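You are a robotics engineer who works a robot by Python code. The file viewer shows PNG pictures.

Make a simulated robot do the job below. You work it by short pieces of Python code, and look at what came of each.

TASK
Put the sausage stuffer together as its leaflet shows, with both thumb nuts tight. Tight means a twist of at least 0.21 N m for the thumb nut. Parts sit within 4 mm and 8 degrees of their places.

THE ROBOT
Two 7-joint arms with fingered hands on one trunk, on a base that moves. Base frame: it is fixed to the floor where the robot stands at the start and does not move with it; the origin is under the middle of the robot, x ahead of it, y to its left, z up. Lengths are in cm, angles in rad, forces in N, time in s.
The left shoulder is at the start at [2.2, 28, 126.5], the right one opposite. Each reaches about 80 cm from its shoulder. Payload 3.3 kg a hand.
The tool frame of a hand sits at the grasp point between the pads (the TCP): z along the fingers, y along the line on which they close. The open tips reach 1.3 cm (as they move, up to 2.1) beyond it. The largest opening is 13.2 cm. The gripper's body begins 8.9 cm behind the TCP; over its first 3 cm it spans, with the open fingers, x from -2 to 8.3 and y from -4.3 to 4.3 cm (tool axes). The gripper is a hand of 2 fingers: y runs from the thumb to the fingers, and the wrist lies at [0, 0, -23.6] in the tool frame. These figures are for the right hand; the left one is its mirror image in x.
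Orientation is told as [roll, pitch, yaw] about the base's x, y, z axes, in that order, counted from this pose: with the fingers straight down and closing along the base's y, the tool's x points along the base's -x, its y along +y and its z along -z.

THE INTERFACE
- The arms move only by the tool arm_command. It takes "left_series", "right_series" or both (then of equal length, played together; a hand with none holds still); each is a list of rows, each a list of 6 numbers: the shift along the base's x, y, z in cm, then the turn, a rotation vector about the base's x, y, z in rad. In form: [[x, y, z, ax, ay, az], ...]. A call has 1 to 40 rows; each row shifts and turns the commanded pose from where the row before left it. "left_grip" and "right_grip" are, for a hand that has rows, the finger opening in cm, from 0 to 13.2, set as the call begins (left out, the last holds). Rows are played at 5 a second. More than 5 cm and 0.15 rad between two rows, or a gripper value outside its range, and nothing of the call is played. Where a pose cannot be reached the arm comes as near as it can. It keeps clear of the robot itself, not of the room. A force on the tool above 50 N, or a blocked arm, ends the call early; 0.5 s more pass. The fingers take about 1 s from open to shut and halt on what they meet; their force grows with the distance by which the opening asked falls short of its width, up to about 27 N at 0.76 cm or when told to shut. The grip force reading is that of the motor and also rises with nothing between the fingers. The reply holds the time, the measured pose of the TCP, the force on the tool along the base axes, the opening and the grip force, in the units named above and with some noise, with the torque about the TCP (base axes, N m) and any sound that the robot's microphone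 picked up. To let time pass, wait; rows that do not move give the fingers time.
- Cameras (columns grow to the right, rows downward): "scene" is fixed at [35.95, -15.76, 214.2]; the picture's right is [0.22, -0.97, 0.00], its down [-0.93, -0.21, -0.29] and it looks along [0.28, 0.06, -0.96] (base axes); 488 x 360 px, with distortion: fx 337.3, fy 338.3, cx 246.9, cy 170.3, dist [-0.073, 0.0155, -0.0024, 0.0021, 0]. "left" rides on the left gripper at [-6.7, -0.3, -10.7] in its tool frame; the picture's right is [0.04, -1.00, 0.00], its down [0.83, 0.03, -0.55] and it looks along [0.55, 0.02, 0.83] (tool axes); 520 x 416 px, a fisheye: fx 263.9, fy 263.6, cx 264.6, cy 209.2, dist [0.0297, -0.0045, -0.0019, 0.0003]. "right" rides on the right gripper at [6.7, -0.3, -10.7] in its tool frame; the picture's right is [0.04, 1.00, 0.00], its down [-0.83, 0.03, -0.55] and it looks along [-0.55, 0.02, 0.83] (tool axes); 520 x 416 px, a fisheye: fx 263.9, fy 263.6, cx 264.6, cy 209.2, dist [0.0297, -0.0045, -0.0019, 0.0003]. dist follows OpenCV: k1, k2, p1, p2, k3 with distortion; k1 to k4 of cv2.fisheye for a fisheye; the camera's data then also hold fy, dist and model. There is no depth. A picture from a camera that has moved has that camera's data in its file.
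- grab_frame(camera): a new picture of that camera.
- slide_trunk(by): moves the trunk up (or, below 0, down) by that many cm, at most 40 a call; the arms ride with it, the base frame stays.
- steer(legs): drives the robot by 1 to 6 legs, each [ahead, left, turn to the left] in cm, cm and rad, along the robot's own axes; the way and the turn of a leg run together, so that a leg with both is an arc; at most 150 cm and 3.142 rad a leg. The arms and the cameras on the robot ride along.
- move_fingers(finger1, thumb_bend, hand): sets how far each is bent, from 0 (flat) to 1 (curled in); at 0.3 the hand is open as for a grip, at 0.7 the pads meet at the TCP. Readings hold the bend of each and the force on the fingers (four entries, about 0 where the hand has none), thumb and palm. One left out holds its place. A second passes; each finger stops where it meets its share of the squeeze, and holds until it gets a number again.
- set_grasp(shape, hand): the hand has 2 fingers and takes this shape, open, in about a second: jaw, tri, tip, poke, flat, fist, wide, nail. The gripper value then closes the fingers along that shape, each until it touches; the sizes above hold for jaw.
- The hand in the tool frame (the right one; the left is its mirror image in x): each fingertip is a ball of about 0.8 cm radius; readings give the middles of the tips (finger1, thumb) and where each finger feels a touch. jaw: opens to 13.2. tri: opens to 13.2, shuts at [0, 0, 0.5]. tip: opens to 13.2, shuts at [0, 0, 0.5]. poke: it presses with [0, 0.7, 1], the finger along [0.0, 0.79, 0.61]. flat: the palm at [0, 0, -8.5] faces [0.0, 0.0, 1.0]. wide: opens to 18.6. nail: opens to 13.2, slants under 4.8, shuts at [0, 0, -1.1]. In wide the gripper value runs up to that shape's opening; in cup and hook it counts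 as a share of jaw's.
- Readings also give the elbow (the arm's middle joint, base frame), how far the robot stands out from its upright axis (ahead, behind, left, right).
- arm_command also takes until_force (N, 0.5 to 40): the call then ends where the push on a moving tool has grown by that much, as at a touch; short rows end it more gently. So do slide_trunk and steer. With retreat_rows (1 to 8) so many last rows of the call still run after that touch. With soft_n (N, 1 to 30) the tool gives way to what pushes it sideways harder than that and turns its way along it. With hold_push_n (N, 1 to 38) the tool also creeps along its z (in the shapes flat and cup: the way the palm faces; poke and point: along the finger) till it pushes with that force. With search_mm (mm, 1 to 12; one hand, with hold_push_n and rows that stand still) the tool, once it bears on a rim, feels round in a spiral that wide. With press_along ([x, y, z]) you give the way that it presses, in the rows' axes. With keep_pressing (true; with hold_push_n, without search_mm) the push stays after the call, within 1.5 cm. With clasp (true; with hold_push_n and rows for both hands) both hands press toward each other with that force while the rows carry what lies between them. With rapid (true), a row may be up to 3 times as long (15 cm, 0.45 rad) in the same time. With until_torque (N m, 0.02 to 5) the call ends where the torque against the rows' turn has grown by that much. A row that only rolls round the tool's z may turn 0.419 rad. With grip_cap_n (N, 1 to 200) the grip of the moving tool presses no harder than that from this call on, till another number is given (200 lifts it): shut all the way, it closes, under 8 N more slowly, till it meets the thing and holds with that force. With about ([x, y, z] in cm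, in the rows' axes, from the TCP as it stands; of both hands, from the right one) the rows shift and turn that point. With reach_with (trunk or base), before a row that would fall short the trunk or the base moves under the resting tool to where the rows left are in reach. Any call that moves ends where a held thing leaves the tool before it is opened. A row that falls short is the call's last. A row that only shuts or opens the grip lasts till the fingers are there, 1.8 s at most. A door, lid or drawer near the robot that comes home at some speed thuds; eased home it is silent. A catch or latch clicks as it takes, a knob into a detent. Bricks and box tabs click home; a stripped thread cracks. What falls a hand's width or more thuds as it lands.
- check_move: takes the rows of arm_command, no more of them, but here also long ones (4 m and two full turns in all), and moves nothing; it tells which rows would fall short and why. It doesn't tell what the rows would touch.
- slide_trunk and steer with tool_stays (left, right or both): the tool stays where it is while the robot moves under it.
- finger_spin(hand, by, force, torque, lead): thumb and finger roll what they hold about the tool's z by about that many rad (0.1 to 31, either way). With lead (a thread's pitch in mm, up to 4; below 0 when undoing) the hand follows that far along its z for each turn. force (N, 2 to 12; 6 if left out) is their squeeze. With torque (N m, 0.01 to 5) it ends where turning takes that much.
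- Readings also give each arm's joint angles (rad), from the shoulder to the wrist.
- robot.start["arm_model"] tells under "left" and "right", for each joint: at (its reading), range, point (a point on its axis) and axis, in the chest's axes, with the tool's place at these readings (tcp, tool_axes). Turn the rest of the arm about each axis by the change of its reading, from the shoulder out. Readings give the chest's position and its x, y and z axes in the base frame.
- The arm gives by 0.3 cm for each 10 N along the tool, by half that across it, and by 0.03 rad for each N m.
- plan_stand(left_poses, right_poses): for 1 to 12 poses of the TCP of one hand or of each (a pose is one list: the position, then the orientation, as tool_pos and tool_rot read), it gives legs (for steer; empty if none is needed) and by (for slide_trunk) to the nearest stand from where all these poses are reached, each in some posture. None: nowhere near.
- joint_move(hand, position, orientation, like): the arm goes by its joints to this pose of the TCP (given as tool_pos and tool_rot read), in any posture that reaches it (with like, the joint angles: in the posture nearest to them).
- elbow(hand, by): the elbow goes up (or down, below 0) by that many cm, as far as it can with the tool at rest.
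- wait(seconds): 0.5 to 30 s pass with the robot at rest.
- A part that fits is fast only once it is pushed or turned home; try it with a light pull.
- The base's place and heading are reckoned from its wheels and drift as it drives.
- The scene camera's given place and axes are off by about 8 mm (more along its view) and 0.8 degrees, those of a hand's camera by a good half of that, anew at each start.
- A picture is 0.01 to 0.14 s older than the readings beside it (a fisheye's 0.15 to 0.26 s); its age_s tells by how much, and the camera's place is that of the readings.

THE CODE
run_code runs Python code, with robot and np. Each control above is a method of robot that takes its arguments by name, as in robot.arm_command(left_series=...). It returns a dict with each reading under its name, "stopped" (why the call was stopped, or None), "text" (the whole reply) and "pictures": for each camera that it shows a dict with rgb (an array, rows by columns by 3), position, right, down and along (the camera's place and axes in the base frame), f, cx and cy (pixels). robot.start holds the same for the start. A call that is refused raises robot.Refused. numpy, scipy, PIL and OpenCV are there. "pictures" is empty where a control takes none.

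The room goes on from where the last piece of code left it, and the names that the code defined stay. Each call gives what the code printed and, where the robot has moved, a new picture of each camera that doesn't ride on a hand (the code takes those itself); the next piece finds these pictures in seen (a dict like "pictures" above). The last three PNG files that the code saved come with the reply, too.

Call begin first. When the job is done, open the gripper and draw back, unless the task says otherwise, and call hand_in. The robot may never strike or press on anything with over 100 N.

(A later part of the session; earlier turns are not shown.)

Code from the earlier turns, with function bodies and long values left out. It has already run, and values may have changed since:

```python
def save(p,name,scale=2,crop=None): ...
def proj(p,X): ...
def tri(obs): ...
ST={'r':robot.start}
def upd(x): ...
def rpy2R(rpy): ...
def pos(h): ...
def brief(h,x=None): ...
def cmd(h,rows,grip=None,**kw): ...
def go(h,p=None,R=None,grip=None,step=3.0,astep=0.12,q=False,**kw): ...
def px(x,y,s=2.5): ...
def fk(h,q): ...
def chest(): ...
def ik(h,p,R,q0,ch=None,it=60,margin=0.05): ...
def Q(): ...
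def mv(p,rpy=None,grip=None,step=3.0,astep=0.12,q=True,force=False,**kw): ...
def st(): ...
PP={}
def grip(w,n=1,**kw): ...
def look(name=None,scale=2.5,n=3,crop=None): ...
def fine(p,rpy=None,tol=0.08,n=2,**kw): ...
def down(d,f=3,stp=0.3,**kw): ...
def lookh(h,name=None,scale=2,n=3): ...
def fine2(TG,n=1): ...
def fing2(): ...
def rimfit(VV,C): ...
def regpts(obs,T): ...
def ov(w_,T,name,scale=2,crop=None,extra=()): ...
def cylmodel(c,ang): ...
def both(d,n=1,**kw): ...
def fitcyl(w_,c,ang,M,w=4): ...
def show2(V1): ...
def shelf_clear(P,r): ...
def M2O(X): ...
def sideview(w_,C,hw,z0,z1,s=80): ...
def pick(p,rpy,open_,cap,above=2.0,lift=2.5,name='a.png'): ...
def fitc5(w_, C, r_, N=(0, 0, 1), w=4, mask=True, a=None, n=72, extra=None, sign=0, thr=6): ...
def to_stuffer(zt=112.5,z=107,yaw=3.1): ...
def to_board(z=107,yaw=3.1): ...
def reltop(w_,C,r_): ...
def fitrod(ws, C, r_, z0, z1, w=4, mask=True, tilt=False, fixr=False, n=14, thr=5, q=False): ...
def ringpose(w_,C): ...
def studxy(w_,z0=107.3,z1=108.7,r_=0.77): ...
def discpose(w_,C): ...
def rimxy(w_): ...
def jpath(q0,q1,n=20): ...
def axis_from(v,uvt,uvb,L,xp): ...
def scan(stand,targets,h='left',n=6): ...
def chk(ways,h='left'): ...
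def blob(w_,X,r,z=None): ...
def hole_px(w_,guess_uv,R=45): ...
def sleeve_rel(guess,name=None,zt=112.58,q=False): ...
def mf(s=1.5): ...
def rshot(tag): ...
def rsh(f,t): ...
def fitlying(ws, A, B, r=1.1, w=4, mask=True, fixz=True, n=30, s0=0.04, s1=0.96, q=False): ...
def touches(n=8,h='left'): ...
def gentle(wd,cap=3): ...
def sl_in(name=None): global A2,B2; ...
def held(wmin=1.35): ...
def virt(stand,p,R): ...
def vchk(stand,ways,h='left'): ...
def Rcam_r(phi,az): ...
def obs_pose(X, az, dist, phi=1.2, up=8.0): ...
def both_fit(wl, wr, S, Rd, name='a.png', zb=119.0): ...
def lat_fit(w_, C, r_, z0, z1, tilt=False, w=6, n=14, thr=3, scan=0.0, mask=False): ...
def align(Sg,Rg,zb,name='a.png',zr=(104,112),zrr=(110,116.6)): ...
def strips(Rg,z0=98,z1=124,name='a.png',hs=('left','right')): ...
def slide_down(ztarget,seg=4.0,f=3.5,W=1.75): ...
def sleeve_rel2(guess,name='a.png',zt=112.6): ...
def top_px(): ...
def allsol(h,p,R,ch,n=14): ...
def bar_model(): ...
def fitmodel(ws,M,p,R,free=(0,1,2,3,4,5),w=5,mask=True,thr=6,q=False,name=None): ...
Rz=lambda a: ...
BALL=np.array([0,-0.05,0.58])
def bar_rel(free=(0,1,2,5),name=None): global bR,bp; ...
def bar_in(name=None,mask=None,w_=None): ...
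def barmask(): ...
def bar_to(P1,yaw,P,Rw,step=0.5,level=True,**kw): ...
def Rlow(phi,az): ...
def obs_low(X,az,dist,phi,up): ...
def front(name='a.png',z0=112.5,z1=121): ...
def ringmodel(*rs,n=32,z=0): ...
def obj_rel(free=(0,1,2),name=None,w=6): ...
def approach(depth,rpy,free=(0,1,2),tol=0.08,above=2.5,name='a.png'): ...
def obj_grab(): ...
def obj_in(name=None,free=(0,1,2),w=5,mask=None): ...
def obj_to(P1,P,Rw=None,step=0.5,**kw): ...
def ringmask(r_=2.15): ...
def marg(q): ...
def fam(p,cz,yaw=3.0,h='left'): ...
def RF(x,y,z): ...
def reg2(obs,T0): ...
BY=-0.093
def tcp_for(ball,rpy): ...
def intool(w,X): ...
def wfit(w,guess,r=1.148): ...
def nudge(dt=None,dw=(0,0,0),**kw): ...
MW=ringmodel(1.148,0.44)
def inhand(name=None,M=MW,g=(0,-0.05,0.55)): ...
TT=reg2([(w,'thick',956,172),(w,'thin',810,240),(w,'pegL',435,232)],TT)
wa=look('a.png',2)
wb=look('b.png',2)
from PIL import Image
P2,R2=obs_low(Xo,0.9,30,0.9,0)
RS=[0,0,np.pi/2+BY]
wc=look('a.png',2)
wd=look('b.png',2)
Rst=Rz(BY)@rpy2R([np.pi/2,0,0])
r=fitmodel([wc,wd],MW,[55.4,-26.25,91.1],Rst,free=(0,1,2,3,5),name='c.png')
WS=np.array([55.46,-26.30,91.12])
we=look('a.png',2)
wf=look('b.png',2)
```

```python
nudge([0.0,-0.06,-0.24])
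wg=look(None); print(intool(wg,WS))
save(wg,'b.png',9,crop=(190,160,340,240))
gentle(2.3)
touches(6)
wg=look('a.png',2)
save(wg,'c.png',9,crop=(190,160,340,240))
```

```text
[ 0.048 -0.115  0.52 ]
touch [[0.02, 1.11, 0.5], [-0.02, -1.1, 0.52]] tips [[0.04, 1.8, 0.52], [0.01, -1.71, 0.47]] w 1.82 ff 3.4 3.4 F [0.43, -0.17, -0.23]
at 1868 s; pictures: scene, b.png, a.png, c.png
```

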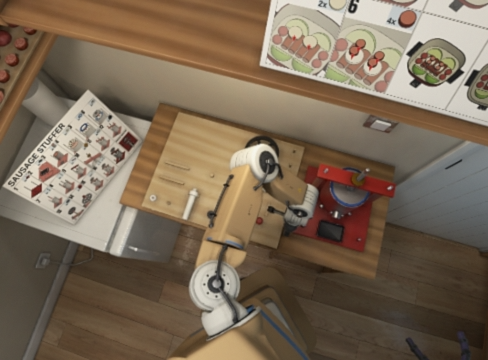

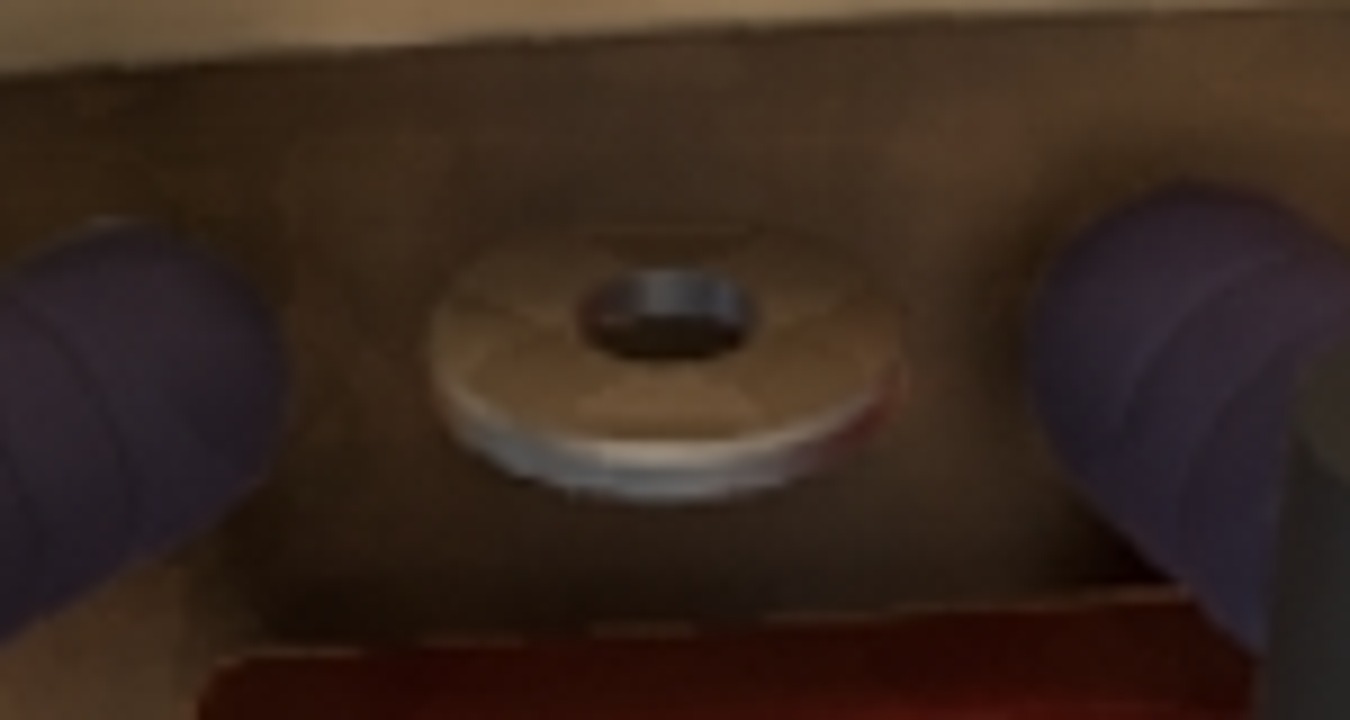

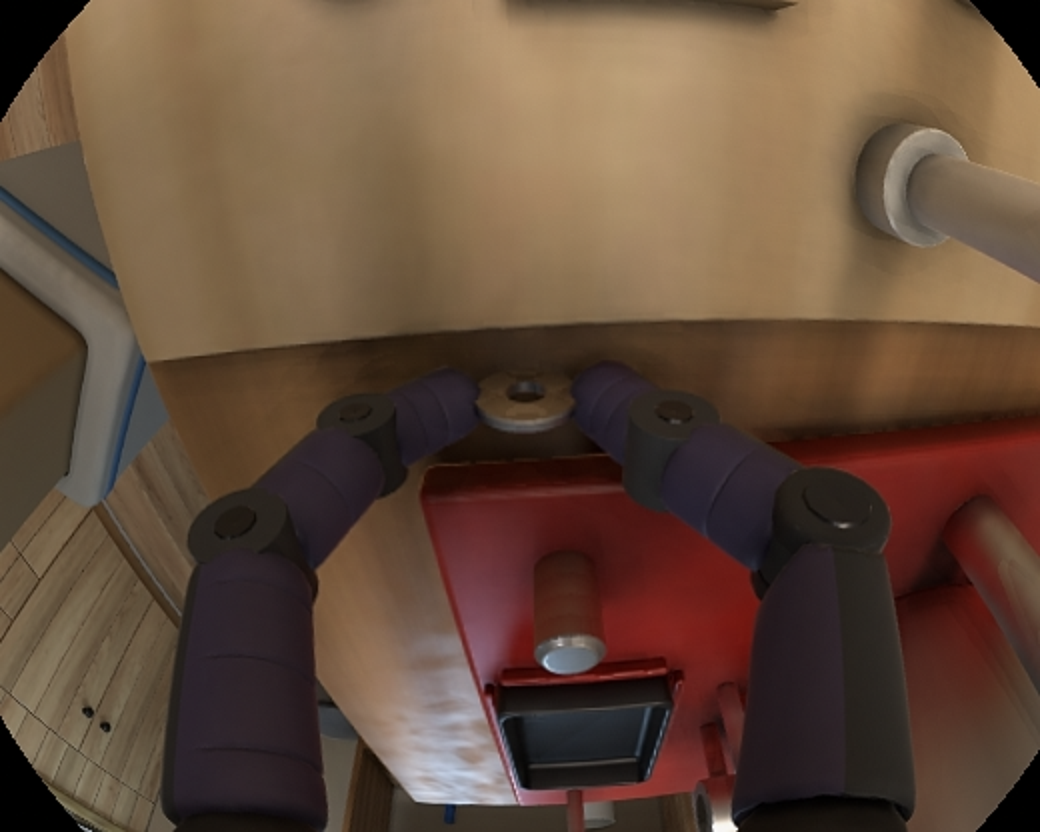

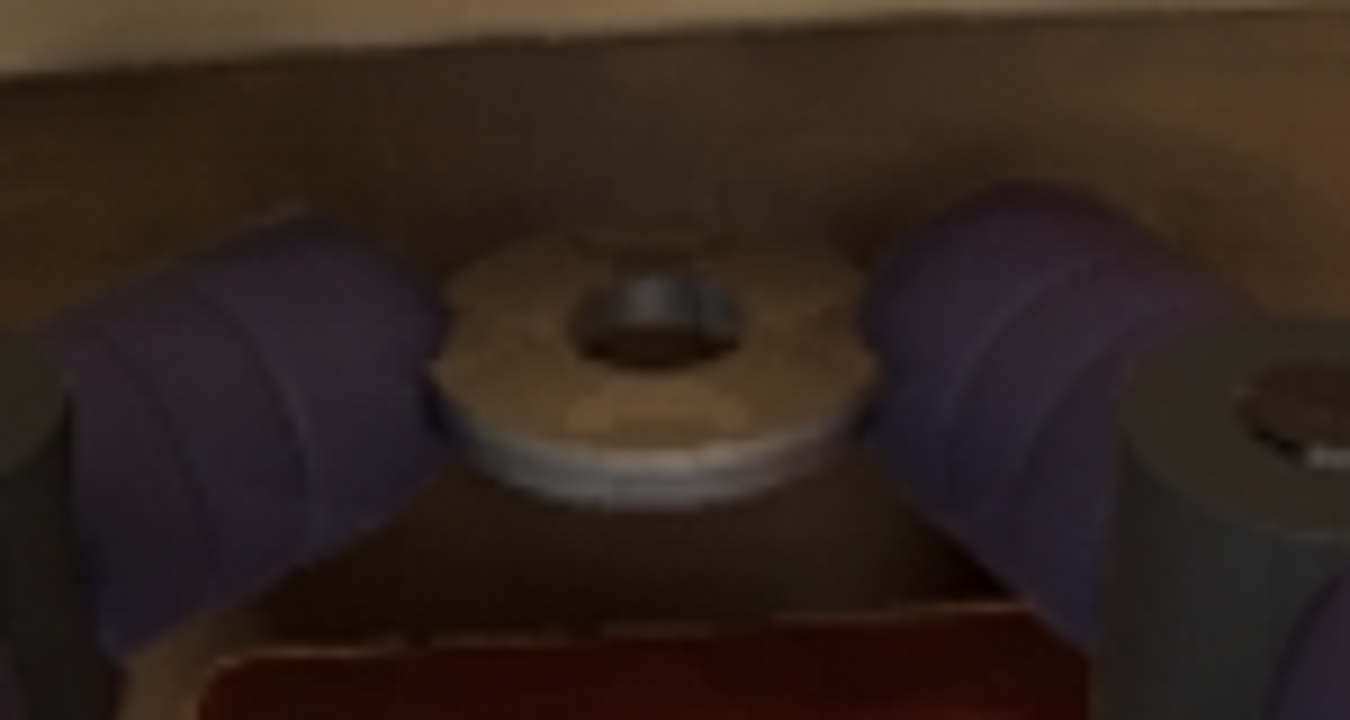

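```python
def cropw(w,box=(215,175,315,225)): return np.array(w['rgb'])[box[1]:box[3],box[0]:box[2]]
def mont(ims,name,cols=2,s=7):
    while len(ims)%cols: ims=ims+[ims[-1]*0]
    im=np.vstack([np.hstack(ims[i:i+cols]) for i in range(0,len(ims),cols)])
    Image.fromarray(np.clip(im,0,255).astype(np.uint8)).resize((im.shape[1]*s,im.shape[0]*s),Image.BICUBIC).save(name)
grip(0,3,grip_cap_n=5)
touches(3)
L=[cropw(look(None))]
cmd('left',[[0,0,0.25,0,0,0]]*8,until_force=4)
L.append(cropw(look(None))); touches(3)
mv(pos('left')+[0,2.2,0],step=0.5,until_force=4)
L.append(cropw(look(None)))
upd(robot.wait(seconds=20)); L.append(cropw(look(None))); touches(3)
upd(robot.wait(seconds=25)); L.append(cropw(look(None))); touches(3)
for i in range(3):
    cmd('left',[[1.5,0,0.5,0,0,0.1]]*2+[[-1.5,0,-0.5,0,0,-0.1]]*2)
L.append(cropw(look(None))); touches(3)
mont(L,'a.png')
```

```text
touch [[-0.01, 1.12, 0.49], [-0.05, -1.1, 0.54]] tips [[0.04, 1.8, 0.52], [-0.02, -1.87, 0.54]] w 1.59 ff 5.6 5.6 F [-0.25, 0.05, 0.26]
touch [[0.03, 1.09, 0.5], [0.04, -1.06, 0.5]] tips [[0.04, 1.8, 0.52], [-0.04, -1.73, 0.48]] w 1.71 ff 5.9 5.9 F [-0.4, -0.15, -0.36]
touch [[0.0, 1.19, 0.56], [-0.0, -1.06, 0.51]] tips [[0.07, 1.76, 0.59], [-0.01, -1.67, 0.45]] w 1.63 ff 5.3 5.3 F [-0.08, 0.59, -0.04]
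touch [[-0.02, 1.07, 0.47], [0.01, -1.08, 0.49]] tips [[0.0, 1.71, 0.49], [-0.03, -1.78, 0.49]] w 1.8 ff 5.2 5.2 F [-0.23, -0.03, -0.28]
touch [[0.0, 1.12, 0.49], [-0.02, -1.1, 0.49]] tips [[0.0, 1.71, 0.49], [-0.03, -1.78, 0.49]] w 1.8 ff 5.2 5.2 F [-0.03, -0.13, -0.11]
at 1931 s; pictures: scene, a.png
```

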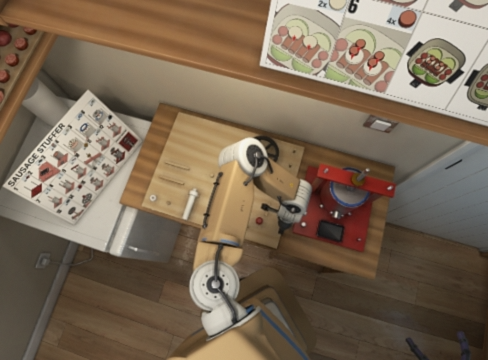

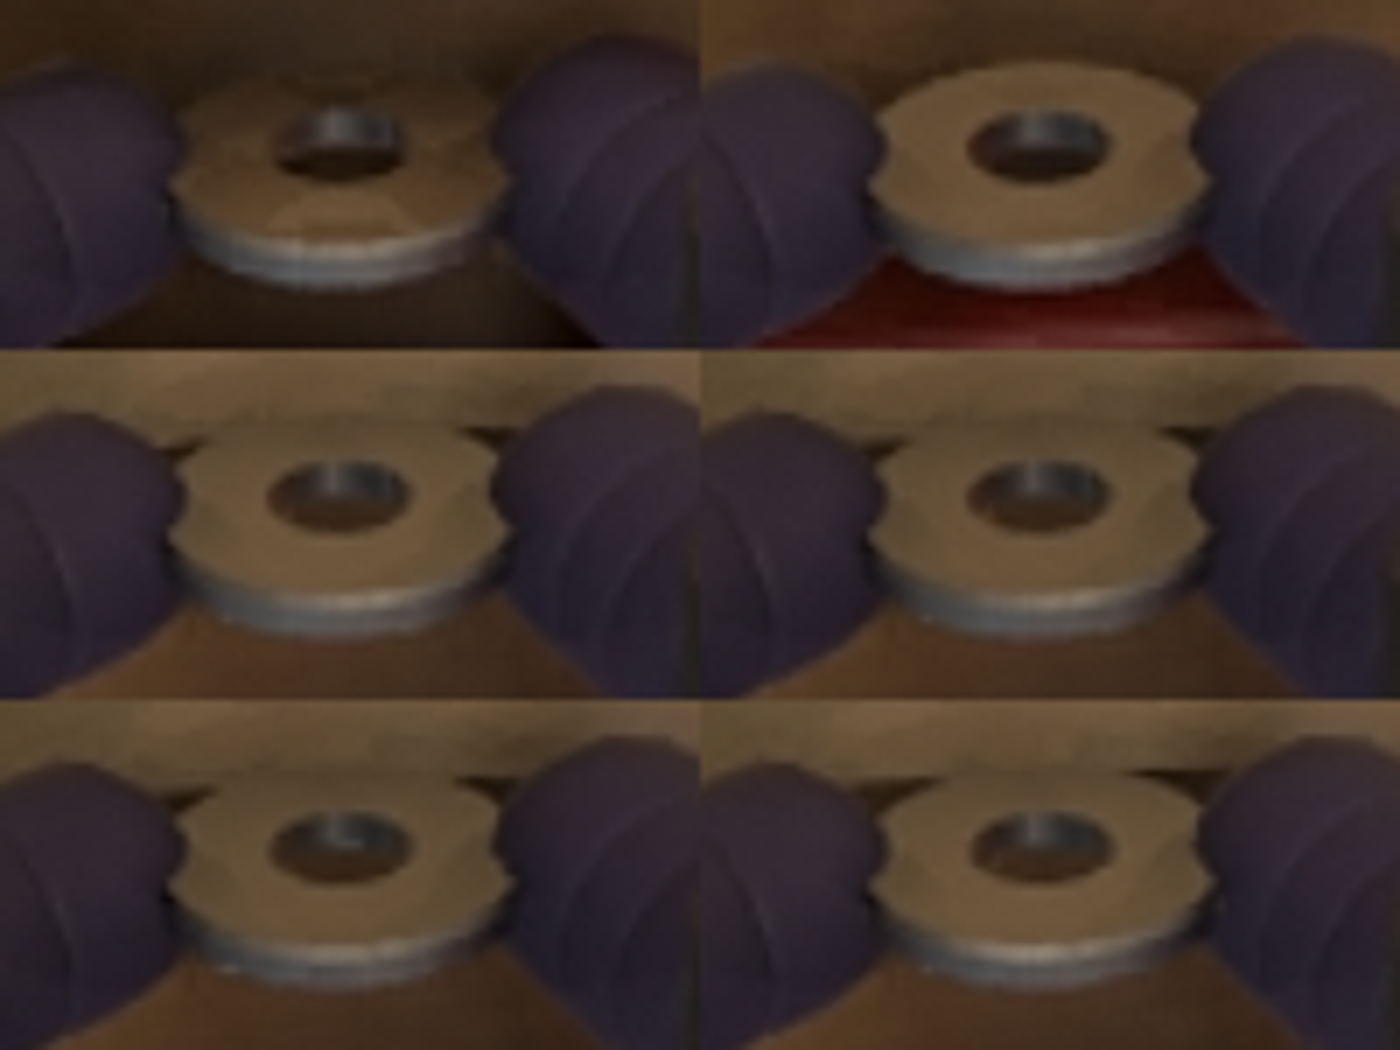

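```python
wx=look('a.png',2)
print(pos('left'))
RLg=np.array([69.2,-32.1,117.2])
for az in (-0.2,-0.4,-0.6,-0.8,-1.0,-1.2,-1.5):
    R=rpy2R([0,-np.pi/2,az])
    print(az, allsol('left',RLg+[0,0,0.5],R,chest(),n=8)[:3])
    d=np.array([np.cos(az),np.sin(az),0])
    chk([([57,-24,104],rpy2R(RS)),([58,-24,106],rpy2R([0,0,az])),([60,-25,112],rpy2R([0,-0.8,az])),(RLg-6*d+[0,0,2.5],R),(RLg+[0,0,2],R),(RLg+[0,0,-1.2],R)])
```

```text
[ 55.42 -24.16  93.54]
-0.2 [(0.13, [0.0, 0.3, -0.6, 2.0, 1.3, -0.3, 1.4], [38.0, -7.0, 114.0]), (0.1, [0.0, 0.3, -0.7, 2.0, 1.4, -0.3, 1.4], [39.0, -7.0, 114.0]), (0.07, [0.0, 0.3, -0.7, 2.0, 1.4, -0.3, 1.4], [39.0, -7.0, 114.0])]
left hand would fall short: row 3, 4, 5, 6 (row 3: joint 4, 5 at its end (1 is at the shoulder); short by 1.8 cm and 0.227 rad; another posture of the arm reaches the last pose; with reach_with the robot looks for a place from which the rows are in reach)
-0.4 [(0.39, [-0.3, 0.1, -0.1, 2.1, 0.6, -0.3, 1.5], [30.0, -4.0, 113.0]), (0.1, [0.0, 0.6, -0.9, 2.1, 1.4, -0.4, 1.7], [45.0, -1.0, 117.0])]
left hand would fall short: row 3, 4, 5, 6 (row 3: joint 3, 4 at its end (1 is at the shoulder); short by 2.2 cm and 0.279 rad; another posture of the arm reaches the last pose; with reach_with the robot looks for a place from which the rows are in reach)
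-0.6 [(0.4, [-0.2, 0.8, -0.7, 2.1, 1.0, -0.4, 1.9], [45.0, 5.0, 120.0]), (0.39, [-0.3, 0.7, -0.5, 2.1, 0.9, -0.3, 1.9], [42.0, 5.0, 119.0]), (0.38, [-0.4, 0.4, -0.1, 2.1, 0.4, -0.3, 1.8], [34.0, 3.0, 115.0])]
left hand would fall short: row 3, 4, 5, 6 (row 3: joint 3, 4 at its end (1 is at the shoulder); short by 2.1 cm and 0.262 rad; another posture of the arm reaches the last pose; with reach_with the robot looks for a place from which the rows are in reach)
-0.8 [(0.26, [0.3, 1.2, -1.3, 2.0, 1.2, -0.3, 2.3], [53.0, 5.0, 129.0]), (0.21, [-0.1, -0.2, 0.9, 2.1, -0.9, -0.2, 1.8], [28.0, -11.0, 113.0])]
left hand would fall short: row 3, 4, 5, 6 (row 3: joint 3, 4 at its end (1 is at the shoulder); short by 1.6 cm and 0.192 rad; another posture of the arm reaches the last pose; with reach_with the robot looks for a place from which the rows are in reach)
-1.0 [(0.53, [-0.4, 1.1, -0.3, 2.0, 0.6, -0.0, 2.4], [48.0, 10.0, 128.0]), (0.2, [0.9, 1.3, -2.2, 1.9, 1.3, -0.2, 2.6], [56.0, 4.0, 134.0]), (0.06, [1.2, 1.2, -2.5, 1.9, 1.4, -0.2, 2.7], [58.0, 2.0, 135.0])]
left hand would fall short: row 3, 4, 5, 6 (row 3: joint 3, 4, 7 at its end (1 is at the shoulder); short by 0.4 cm and 0.07 rad; another posture of the arm reaches the last pose; with reach_with the robot looks for a place from which the rows are in reach)
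-1.2 [(0.23, [0.4, 1.4, -1.5, 1.8, 0.9, 0.2, 2.8], [54.0, 7.0, 135.0]), (0.05, [1.2, 1.3, -2.5, 1.8, 1.2, 0.0, 2.9], [57.0, 3.0, 137.0])]
left hand would fall short: row 3, 4, 5, 6 (row 3: joint 7 at its end (1 is at the shoulder); short by 1.8 cm and 0.227 rad; another posture of the arm reaches the last pose; with reach_with the robot looks for a place from which the rows are in reach)
-1.5 [(0.05, [0.4, 1.4, -1.3, 1.5, 0.8, 0.6, 3.0], [55.0, 6.0, 134.0]), (0.05, [0.4, 1.4, -1.3, 1.5, 0.8, 0.6, 3.0], [55.0, 6.0, 134.0])]
left hand would fall short: row 3, 4, 5, 6 (row 3: joint 3, 7 at its end (1 is at the shoulder); short by 4.3 cm and 0.541 rad; another posture of the arm reaches the last pose; with reach_with the robot looks for a place from which the rows are in reach)
at 1932 s; pictures: scene, a.png
```

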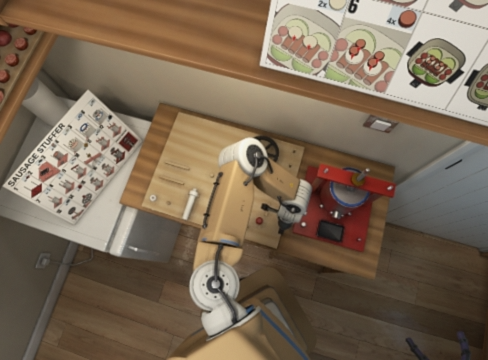

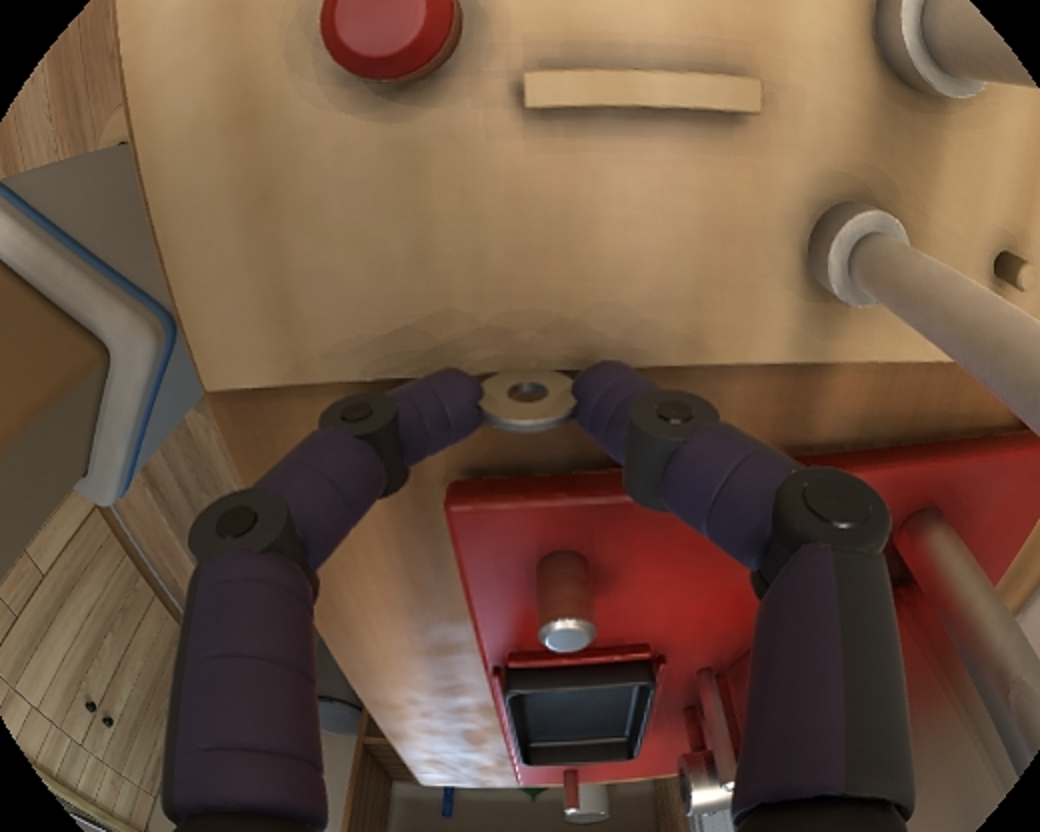

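```python
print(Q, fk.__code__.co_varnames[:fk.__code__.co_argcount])
q0=np.array(ST['r']['left_joint angles']); print(q0)
o=fk('left',q0); print([np.shape(x) for x in o])
az=-0.95; RH=rpy2R([0,-np.pi/2,az]); d=np.array([np.cos(az),np.sin(az),0])
qa,e,_=ik('left',np.array([57,-25,106.]),rpy2R([0,0,2.6]),q0); print(qa,e)
for seed in ([0.9,1.3,-2.2,1.9,1.3,-0.2,2.6],[0.3,1.2,-1.3,2.0,1.0,-0.3,2.3],[-0.4,1.1,-0.3,2.0,0.6,0,2.4]):
    qb,e,P=ik('left',RLg-7*d+[0,0,2.5],RH,np.array(seed)); print(qb.round(2),e,P[3].round(0))
    print(np.round(jpath(qa,qb,10),0))
```

```text
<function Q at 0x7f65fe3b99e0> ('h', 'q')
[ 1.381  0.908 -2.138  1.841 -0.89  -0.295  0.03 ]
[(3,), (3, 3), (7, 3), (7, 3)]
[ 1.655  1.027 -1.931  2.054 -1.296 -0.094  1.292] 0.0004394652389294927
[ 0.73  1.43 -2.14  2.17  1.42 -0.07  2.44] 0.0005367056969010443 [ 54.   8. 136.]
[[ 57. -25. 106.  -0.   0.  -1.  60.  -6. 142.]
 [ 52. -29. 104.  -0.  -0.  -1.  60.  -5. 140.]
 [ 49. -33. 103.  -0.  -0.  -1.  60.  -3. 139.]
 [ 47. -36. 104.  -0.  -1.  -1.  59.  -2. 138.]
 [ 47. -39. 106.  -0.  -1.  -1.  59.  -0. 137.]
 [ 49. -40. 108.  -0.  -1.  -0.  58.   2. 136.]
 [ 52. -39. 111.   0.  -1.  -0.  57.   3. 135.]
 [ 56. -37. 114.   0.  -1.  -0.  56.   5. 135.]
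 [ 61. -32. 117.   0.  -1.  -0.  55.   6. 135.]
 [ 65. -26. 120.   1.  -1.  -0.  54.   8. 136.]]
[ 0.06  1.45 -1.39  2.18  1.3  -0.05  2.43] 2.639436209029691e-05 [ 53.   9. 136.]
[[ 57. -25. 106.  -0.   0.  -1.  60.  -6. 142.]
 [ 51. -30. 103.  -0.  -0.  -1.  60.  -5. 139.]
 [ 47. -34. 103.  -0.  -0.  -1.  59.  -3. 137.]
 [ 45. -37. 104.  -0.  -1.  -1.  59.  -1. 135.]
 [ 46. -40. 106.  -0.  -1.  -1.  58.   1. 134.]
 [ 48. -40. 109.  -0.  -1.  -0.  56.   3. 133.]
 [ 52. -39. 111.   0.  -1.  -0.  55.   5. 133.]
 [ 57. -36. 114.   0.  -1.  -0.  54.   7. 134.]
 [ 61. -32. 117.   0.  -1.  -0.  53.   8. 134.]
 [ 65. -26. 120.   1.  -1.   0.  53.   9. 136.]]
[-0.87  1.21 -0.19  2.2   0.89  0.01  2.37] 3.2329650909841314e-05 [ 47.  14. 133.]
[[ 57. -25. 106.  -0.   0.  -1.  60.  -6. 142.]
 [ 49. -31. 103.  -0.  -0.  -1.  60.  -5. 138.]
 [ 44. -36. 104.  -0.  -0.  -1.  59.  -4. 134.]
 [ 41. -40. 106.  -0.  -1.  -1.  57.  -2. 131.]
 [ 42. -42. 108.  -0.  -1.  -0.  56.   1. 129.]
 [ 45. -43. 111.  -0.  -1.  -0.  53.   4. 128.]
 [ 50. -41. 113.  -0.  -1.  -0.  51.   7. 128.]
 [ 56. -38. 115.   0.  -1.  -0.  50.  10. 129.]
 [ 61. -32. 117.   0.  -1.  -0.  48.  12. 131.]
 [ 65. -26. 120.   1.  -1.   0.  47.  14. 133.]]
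at 1932 s; pictures: none, as the robot has not moved
```

```python
qb,e,P=ik('left',RLg-7*d+[0,0,2.5],RH,np.array([0.9,1.3,-2.2,1.9,1.3,-0.2,2.6]))
Tc=chest()
def fkw(q):
    o=fk('left',q); return Tc[0]+Tc[1]@o[0], Tc[1]@o[1]
pA=np.array([57,-26,106.]); pB=np.array([58,-28,119.])
ways=[(np.array([56,-25,100.]),rpy2R(RS)),(pA,rpy2R([0,0,2.6]))]
for s in np.linspace(0.1,0.8,8):
    ways.append((pA+(pB-pA)*s/0.8+[-2*np.sin(s/0.8*np.pi),-5*np.sin(s/0.8*np.pi),0],fkw(qa+(qb-qa)*s)[1]))
ways.append((np.array([61.5,-27,120.]),fkw(qa+(qb-qa)*0.9)[1]))
ways.append((RLg-7*d+[0,0,2.5],RH))
chk(ways+[(RLg+[0,0,2],RH),(RLg+[0,0,-1.2],RH)])
for p_,R_ in ways: print(p_.round(1),R_[:,2].round(2),R_[:,0].round(2))
```

```text
every row is in reach
[ 56. -25. 100.] [ 0.  0. -1.] [-0.09 -1.    0.  ]
[ 57. -26. 106.] [ 0.  0. -1.] [ 0.86 -0.52  0.  ]
[ 56.4 -28.2 107.6] [-0.13 -0.18 -0.98] [ 0.93 -0.36 -0.06]
[ 55.8 -30.  109.2] [-0.23 -0.35 -0.91] [ 0.97 -0.19 -0.17]
[ 55.5 -31.4 110.9] [-0.28 -0.52 -0.81] [ 0.95 -0.02 -0.31]
[ 55.5 -32.  112.5] [-0.27 -0.68 -0.68] [ 0.87  0.13 -0.47]
[ 55.8 -31.9 114.1] [-0.2  -0.81 -0.55] [ 0.74  0.24 -0.63]
[ 56.3 -31.  115.8] [-0.09 -0.9  -0.42] [ 0.57  0.3  -0.76]
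[ 57.1 -29.7 117.4] [ 0.06 -0.95 -0.3 ] [ 0.39  0.3  -0.87]
[ 58. -28. 119.] [ 0.23 -0.95 -0.19] [ 0.22  0.24 -0.94]
[ 61.5 -27.  120. ] [ 0.41 -0.91 -0.09] [ 0.08  0.14 -0.99]
[ 65.1 -26.4 119.7] [ 0.58 -0.81 -0.  ] [-0.  0. -1.]
at 1932 s; pictures: scene
```

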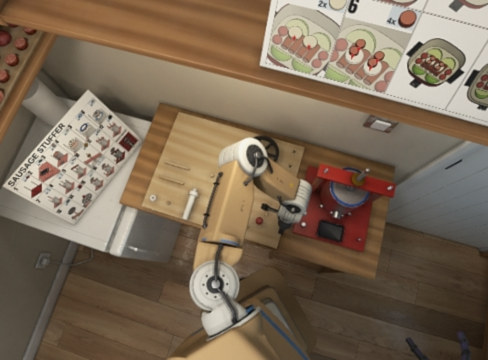

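```python
class Halt2(Exception): pass
def follow(ways,h='left',step=1.0,astep=0.06,f=6,wmin=1.2):
    for p_,R_ in ways:
        go(h,p_,R_,step=step,astep=astep,until_force=f,q=True)
        if ST['r']['stopped']: brief(h); raise Halt2(ST['r']['stopped'])
        if wmin and ST['r'][h+'_width']<wmin: raise Halt2('width')
L=[]
follow(ways[:2]); L.append(cropw(look(None)))
follow(ways[2:6]); L.append(cropw(look(None)))
follow(ways[6:10]); L.append(cropw(look(None)))
follow(ways[10:]); w1=look('b.png',2); L.append(cropw(w1))
mont(L,'a.png'); st()
```

```text
left t 1959.4 pos [65.07, -26.45, 119.62] rot [-1.343, -1.567, 0.395] F [0.1, -0.3, 0.5] M [-0.01, 0.01, -0.01] w 1.8 gf 4.5 stop: None
left q [0.817, 1.412, -2.26, 2.176, 1.457, -0.07, 2.438] elbow [54.75, 7.2, 136.13] chest [9.52, -26.98, 142.05]
shelf 17.4
at 1959 s; pictures: scene, b.png, a.png
```

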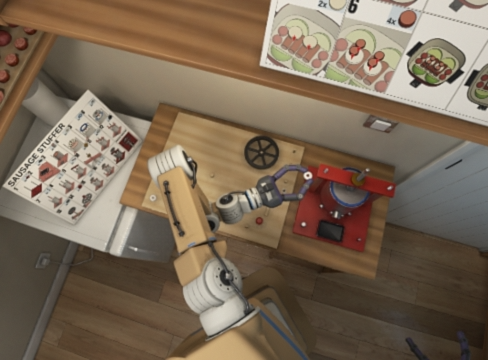

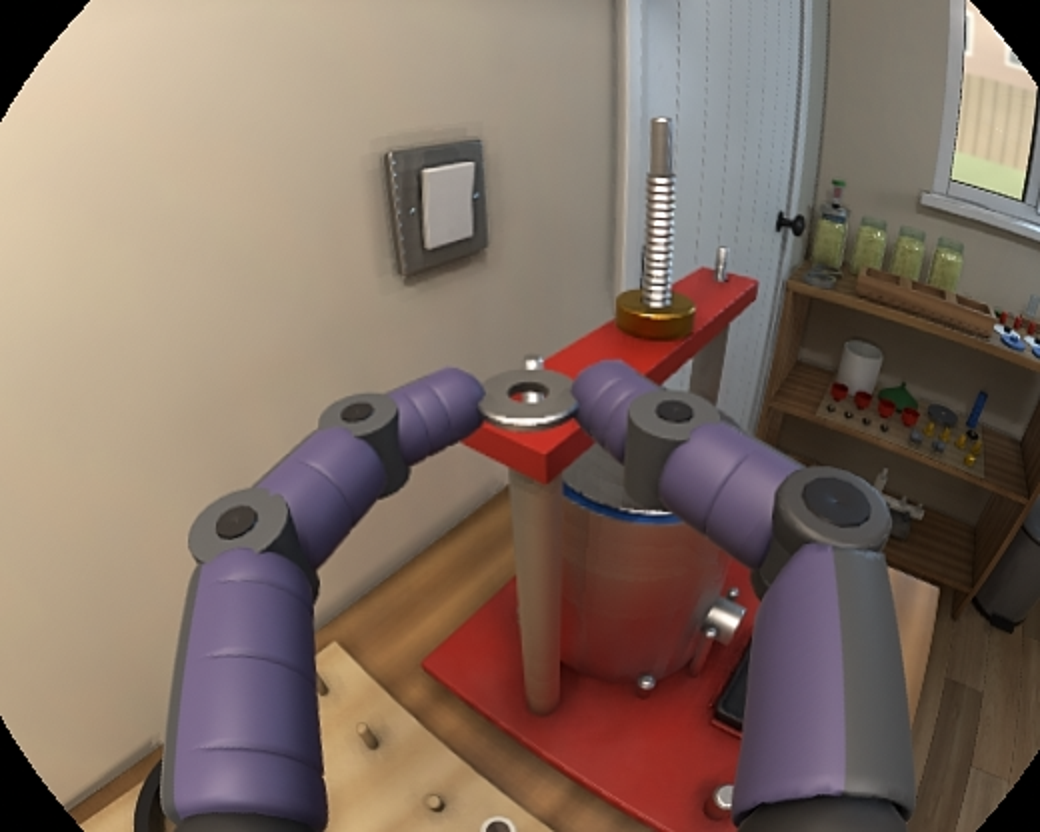

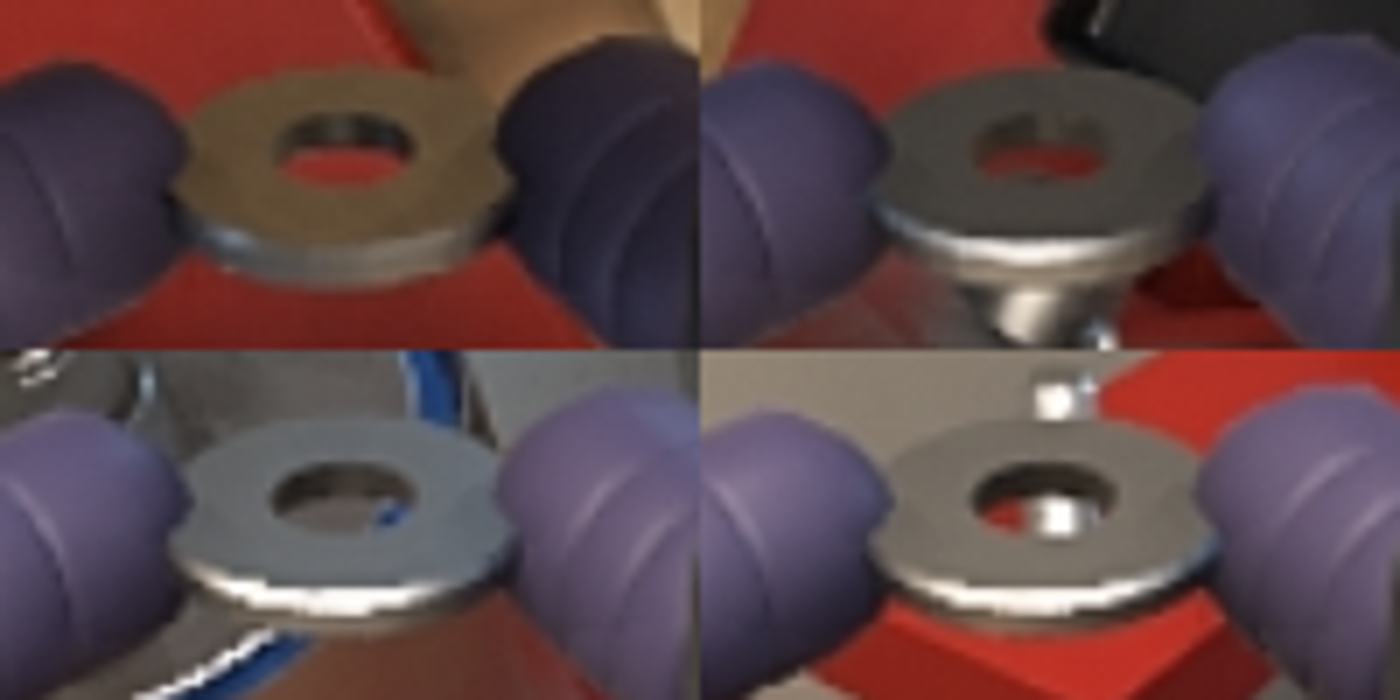

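```python
TT=reg2([(w1,'RL',534,359),(w1,'RR',723,249),(w1,'SP',661,120),(w1,'pegL',724,797)],TT)
RL=M2O(PP['RL']); print(RL)
for d_,phi,up in ((26,0.9,0),(28,0.9,0),(30,0.9,0),(26,1.1,0),(24,1.1,0),(26,0.7,0)):
    P,R=obs_low(RL,0.62,d_,phi,up)
    print(d_,phi,P.round(1),end=' '); chk([(P,R)],'right')
```

```text
T [-0.95  -0.722 -0.021 -0.058] res [-3.2 -0.  -0.2 -0.1  2.4  0.3  0.6 -0.3]
[ 69.294 -32.266 117.143]
26 0.9 [ 58.2 -39.8 115.7] right hand would fall short: row 1 (row 1: the arm would meet the robot's body; short by 4.4 cm and 0.035 rad; no clear posture reaches the last pose from here; it does with the base 7.1 cm ahead and 7.1 to the left; it does with the tool turned by [0.017, -0.209, -0.14] rad about the base axes; with reach_with the robot looks for a place from which the rows are in reach)
28 0.9 [ 56.5 -41.  115.7] right hand would fall short: row 1 (row 1: the arm would meet the robot's body; short by 2.3 cm and 0.017 rad; no clear posture reaches the last pose from here; it does with the base 10.0 cm ahead and 0.0 to the left; it does with the tool turned by [0.157, -0.209, 0.0] rad about the base axes; with reach_with the robot looks for a place from which the rows are in reach)
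30 0.9 [ 54.9 -42.2 115.7] every row is in reach
26 1.1 [ 58.2 -39.8 118.3] right hand would fall short: row 1 (row 1: the arm would meet the robot's body; short by 1.8 cm and 0.017 rad; the last pose is in reach with the trunk moved by -5.0 cm; with reach_with the robot looks for a place from which the rows are in reach)
24 1.1 [ 59.8 -38.7 118.3] right hand would fall short: row 1 (row 1: the arm would meet the robot's body; short by 2.5 cm and 0.017 rad; no clear posture reaches the last pose from here; it does with the base 10.0 cm ahead and 0.0 to the left; with reach_with the robot looks for a place from which the rows are in reach)
26 0.7 [ 57.7 -40.1 113.3] right hand would fall short: row 1 (row 1: the arm would meet the robot's body; short by 7.0 cm and 0.052 rad; no clear posture reaches the last pose from here; it does with the base 7.1 cm ahead and 7.1 to the left; with reach_with the robot looks for a place from which the rows are in reach)
at 1959 s; pictures: scene
```

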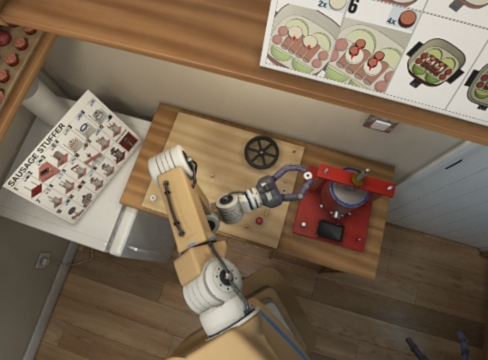

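```python
P,R=obs_low(RL,0.70,29,1.0,0.5)
P2,R2=obs_low(RL,0.70,38,1.0,0.5)
chk([(P2,R2),(P,R)],'right')
go('right',P2,R2,grip=10); go('right',P,R,until_force=8)
MW2=ringmodel(1.148,0.44)
def wash_tool(w,g=(-0.15,-0.04,0.55),R0=None,free=(0,1,2,3,4,5),name=None):
    R0=w['tR']@rpy2R([0,-np.pi/2,0]) if R0 is None else R0
    r=fitmodel([w],MW2,w['tp']+w['tR']@np.array(g),R0,free=free,q=True,w=3,name=name)
    t=intool(w,r[0]); n=w['tR'].T@r[1][:,2]
    print('washer face in tool',t.round(2),'normal',n.round(3)); return t,n
t,n=wash_tool(w1,free=(0,1,2,3,4))
follow([(RL+[0,0,1.3]-RH@np.array(BALL),RH)],step=0.7,f=4)
w2=look(None); v2=lookh('right','b.png',2)
save(w2,'a.png',9,crop=(190,160,340,250))
u=np.array(proj(v2,RL)).reshape(2); save(v2,'c.png',14,crop=(int(u[0]-45),int(u[1]-30),int(u[0]+45),int(u[1]+30)))
wash_tool(w2,free=(0,1,2,3,4))
```

```text
every row is in reach
right t 1962.1 pos [49.88, -48.43, 117.45] rot [0.0, -0.996, 0.704] F [0.4, -0.4, 0.0] M [-0.01, -0.02, 0.03] w 10.03 gf 0.1 stop: None
right t 1967.2 pos [56.27, -42.65, 117.41] rot [0.001, -1.004, 0.698] F [0.1, -0.3, 0.4] M [0.01, 0.0, -0.01] w 10.03 gf 0.1 stop: None
washer face in tool [-0.2  -0.04  0.34] normal [ 0.999  0.004 -0.043]
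washer face in tool [-0.12 -0.    0.54] normal [ 1.     0.003 -0.028]
at 1972 s; pictures: scene, b.png, a.png, c.png
```

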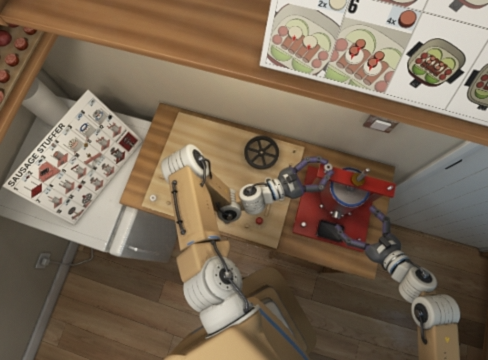

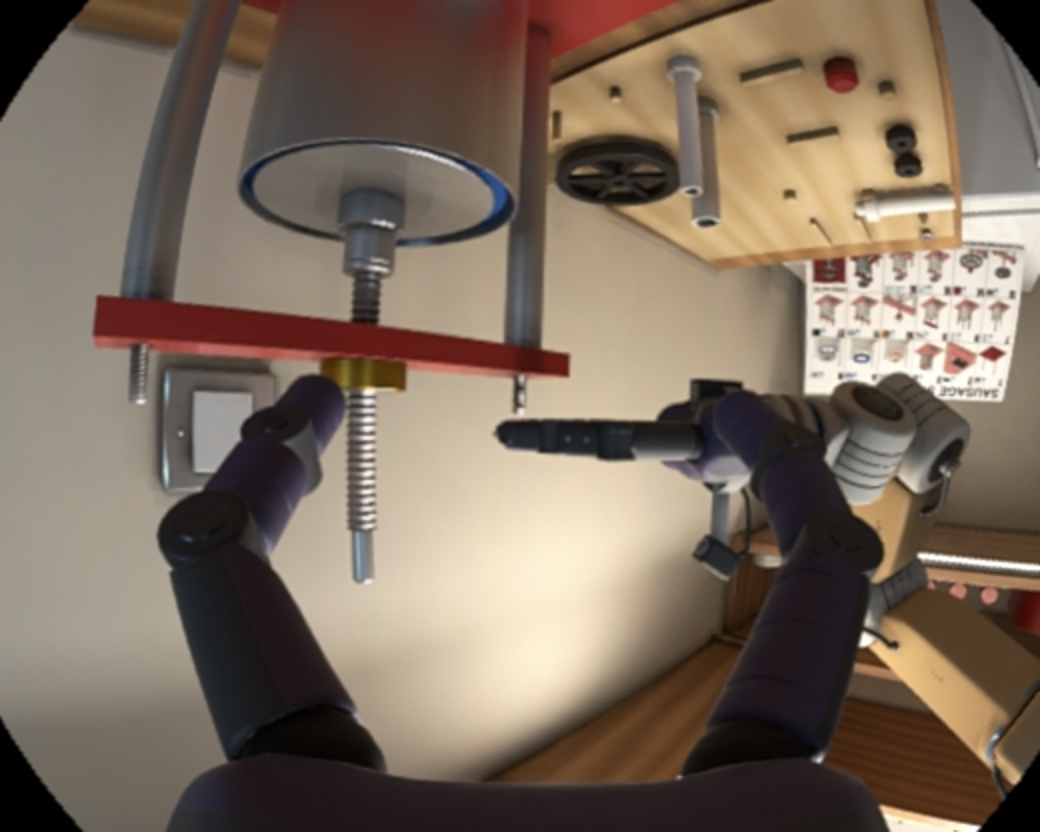

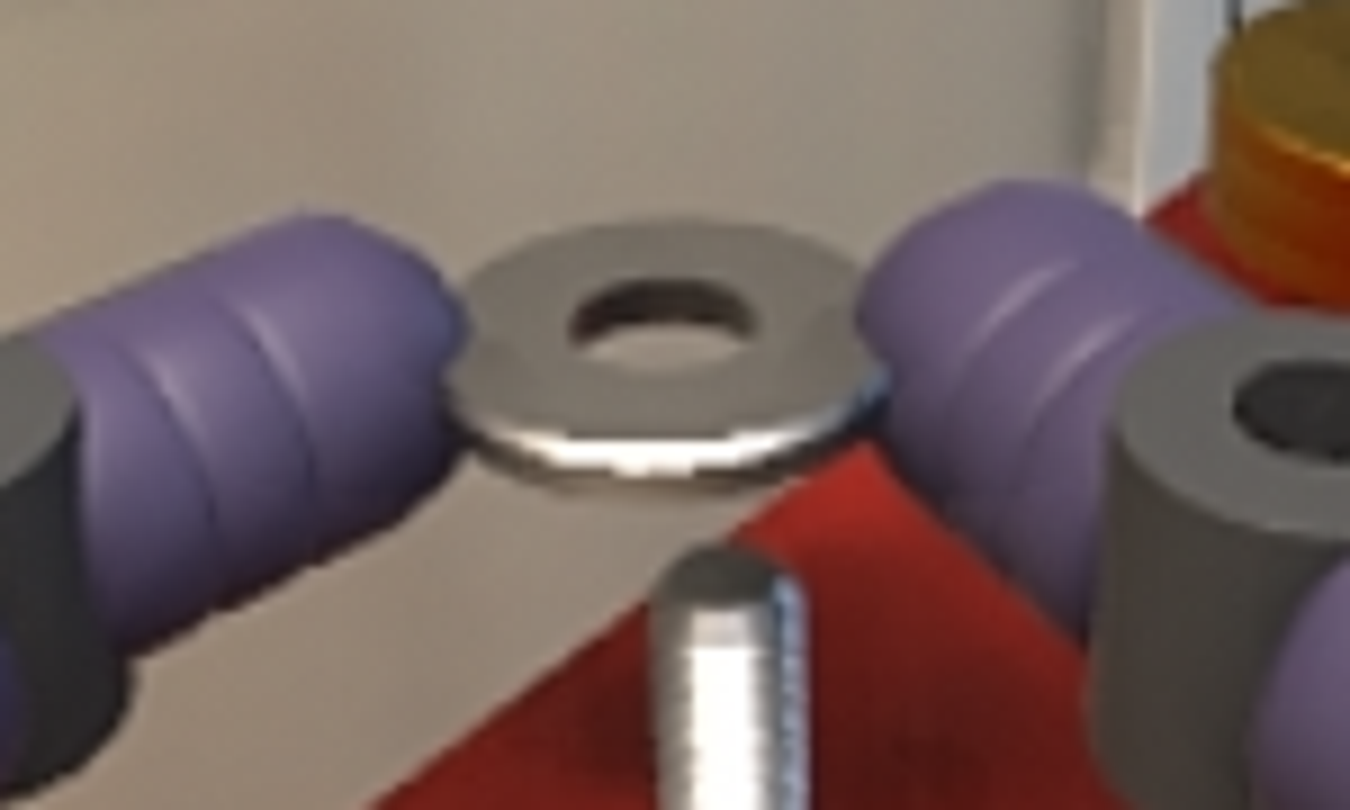

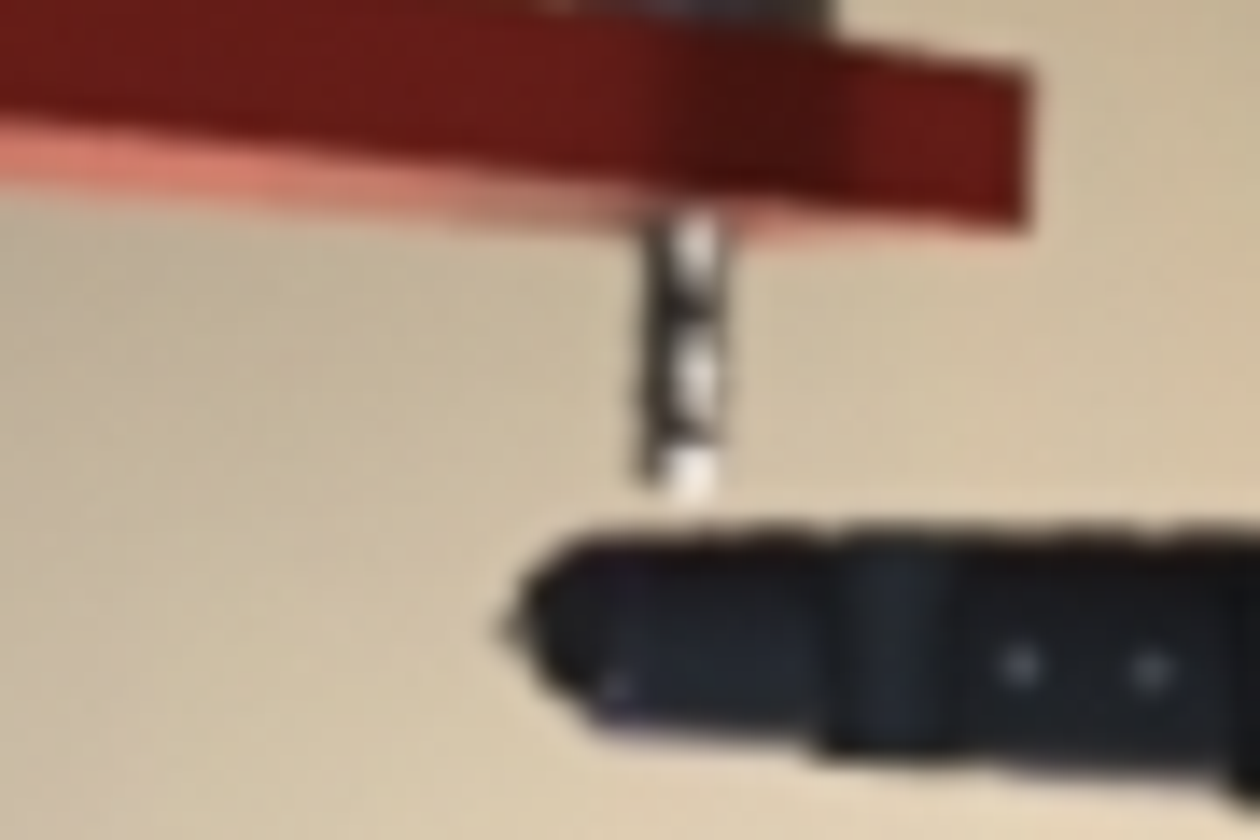

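```python
def both(X=None,sl=9,sr=14):
    w=look(None); v=lookh('right',None)
    save(w,'a.png',sl,crop=(190,160,340,250))
    u=np.array(proj(v,X)).reshape(2); save(v,'c.png',sr,crop=(int(u[0]-45),int(u[1]-30),int(u[0]+45),int(u[1]+30)))
    print(w['tp'],'u',u)
    return w,v
nudge([0,-0.33,-0.31],[0,0,-0.35])
w3,v3=both(RL)
```

```text
[ 68.76 -31.85 118.19] u [256.83  202.563]
at 1973 s; pictures: scene, a.png, c.png
```

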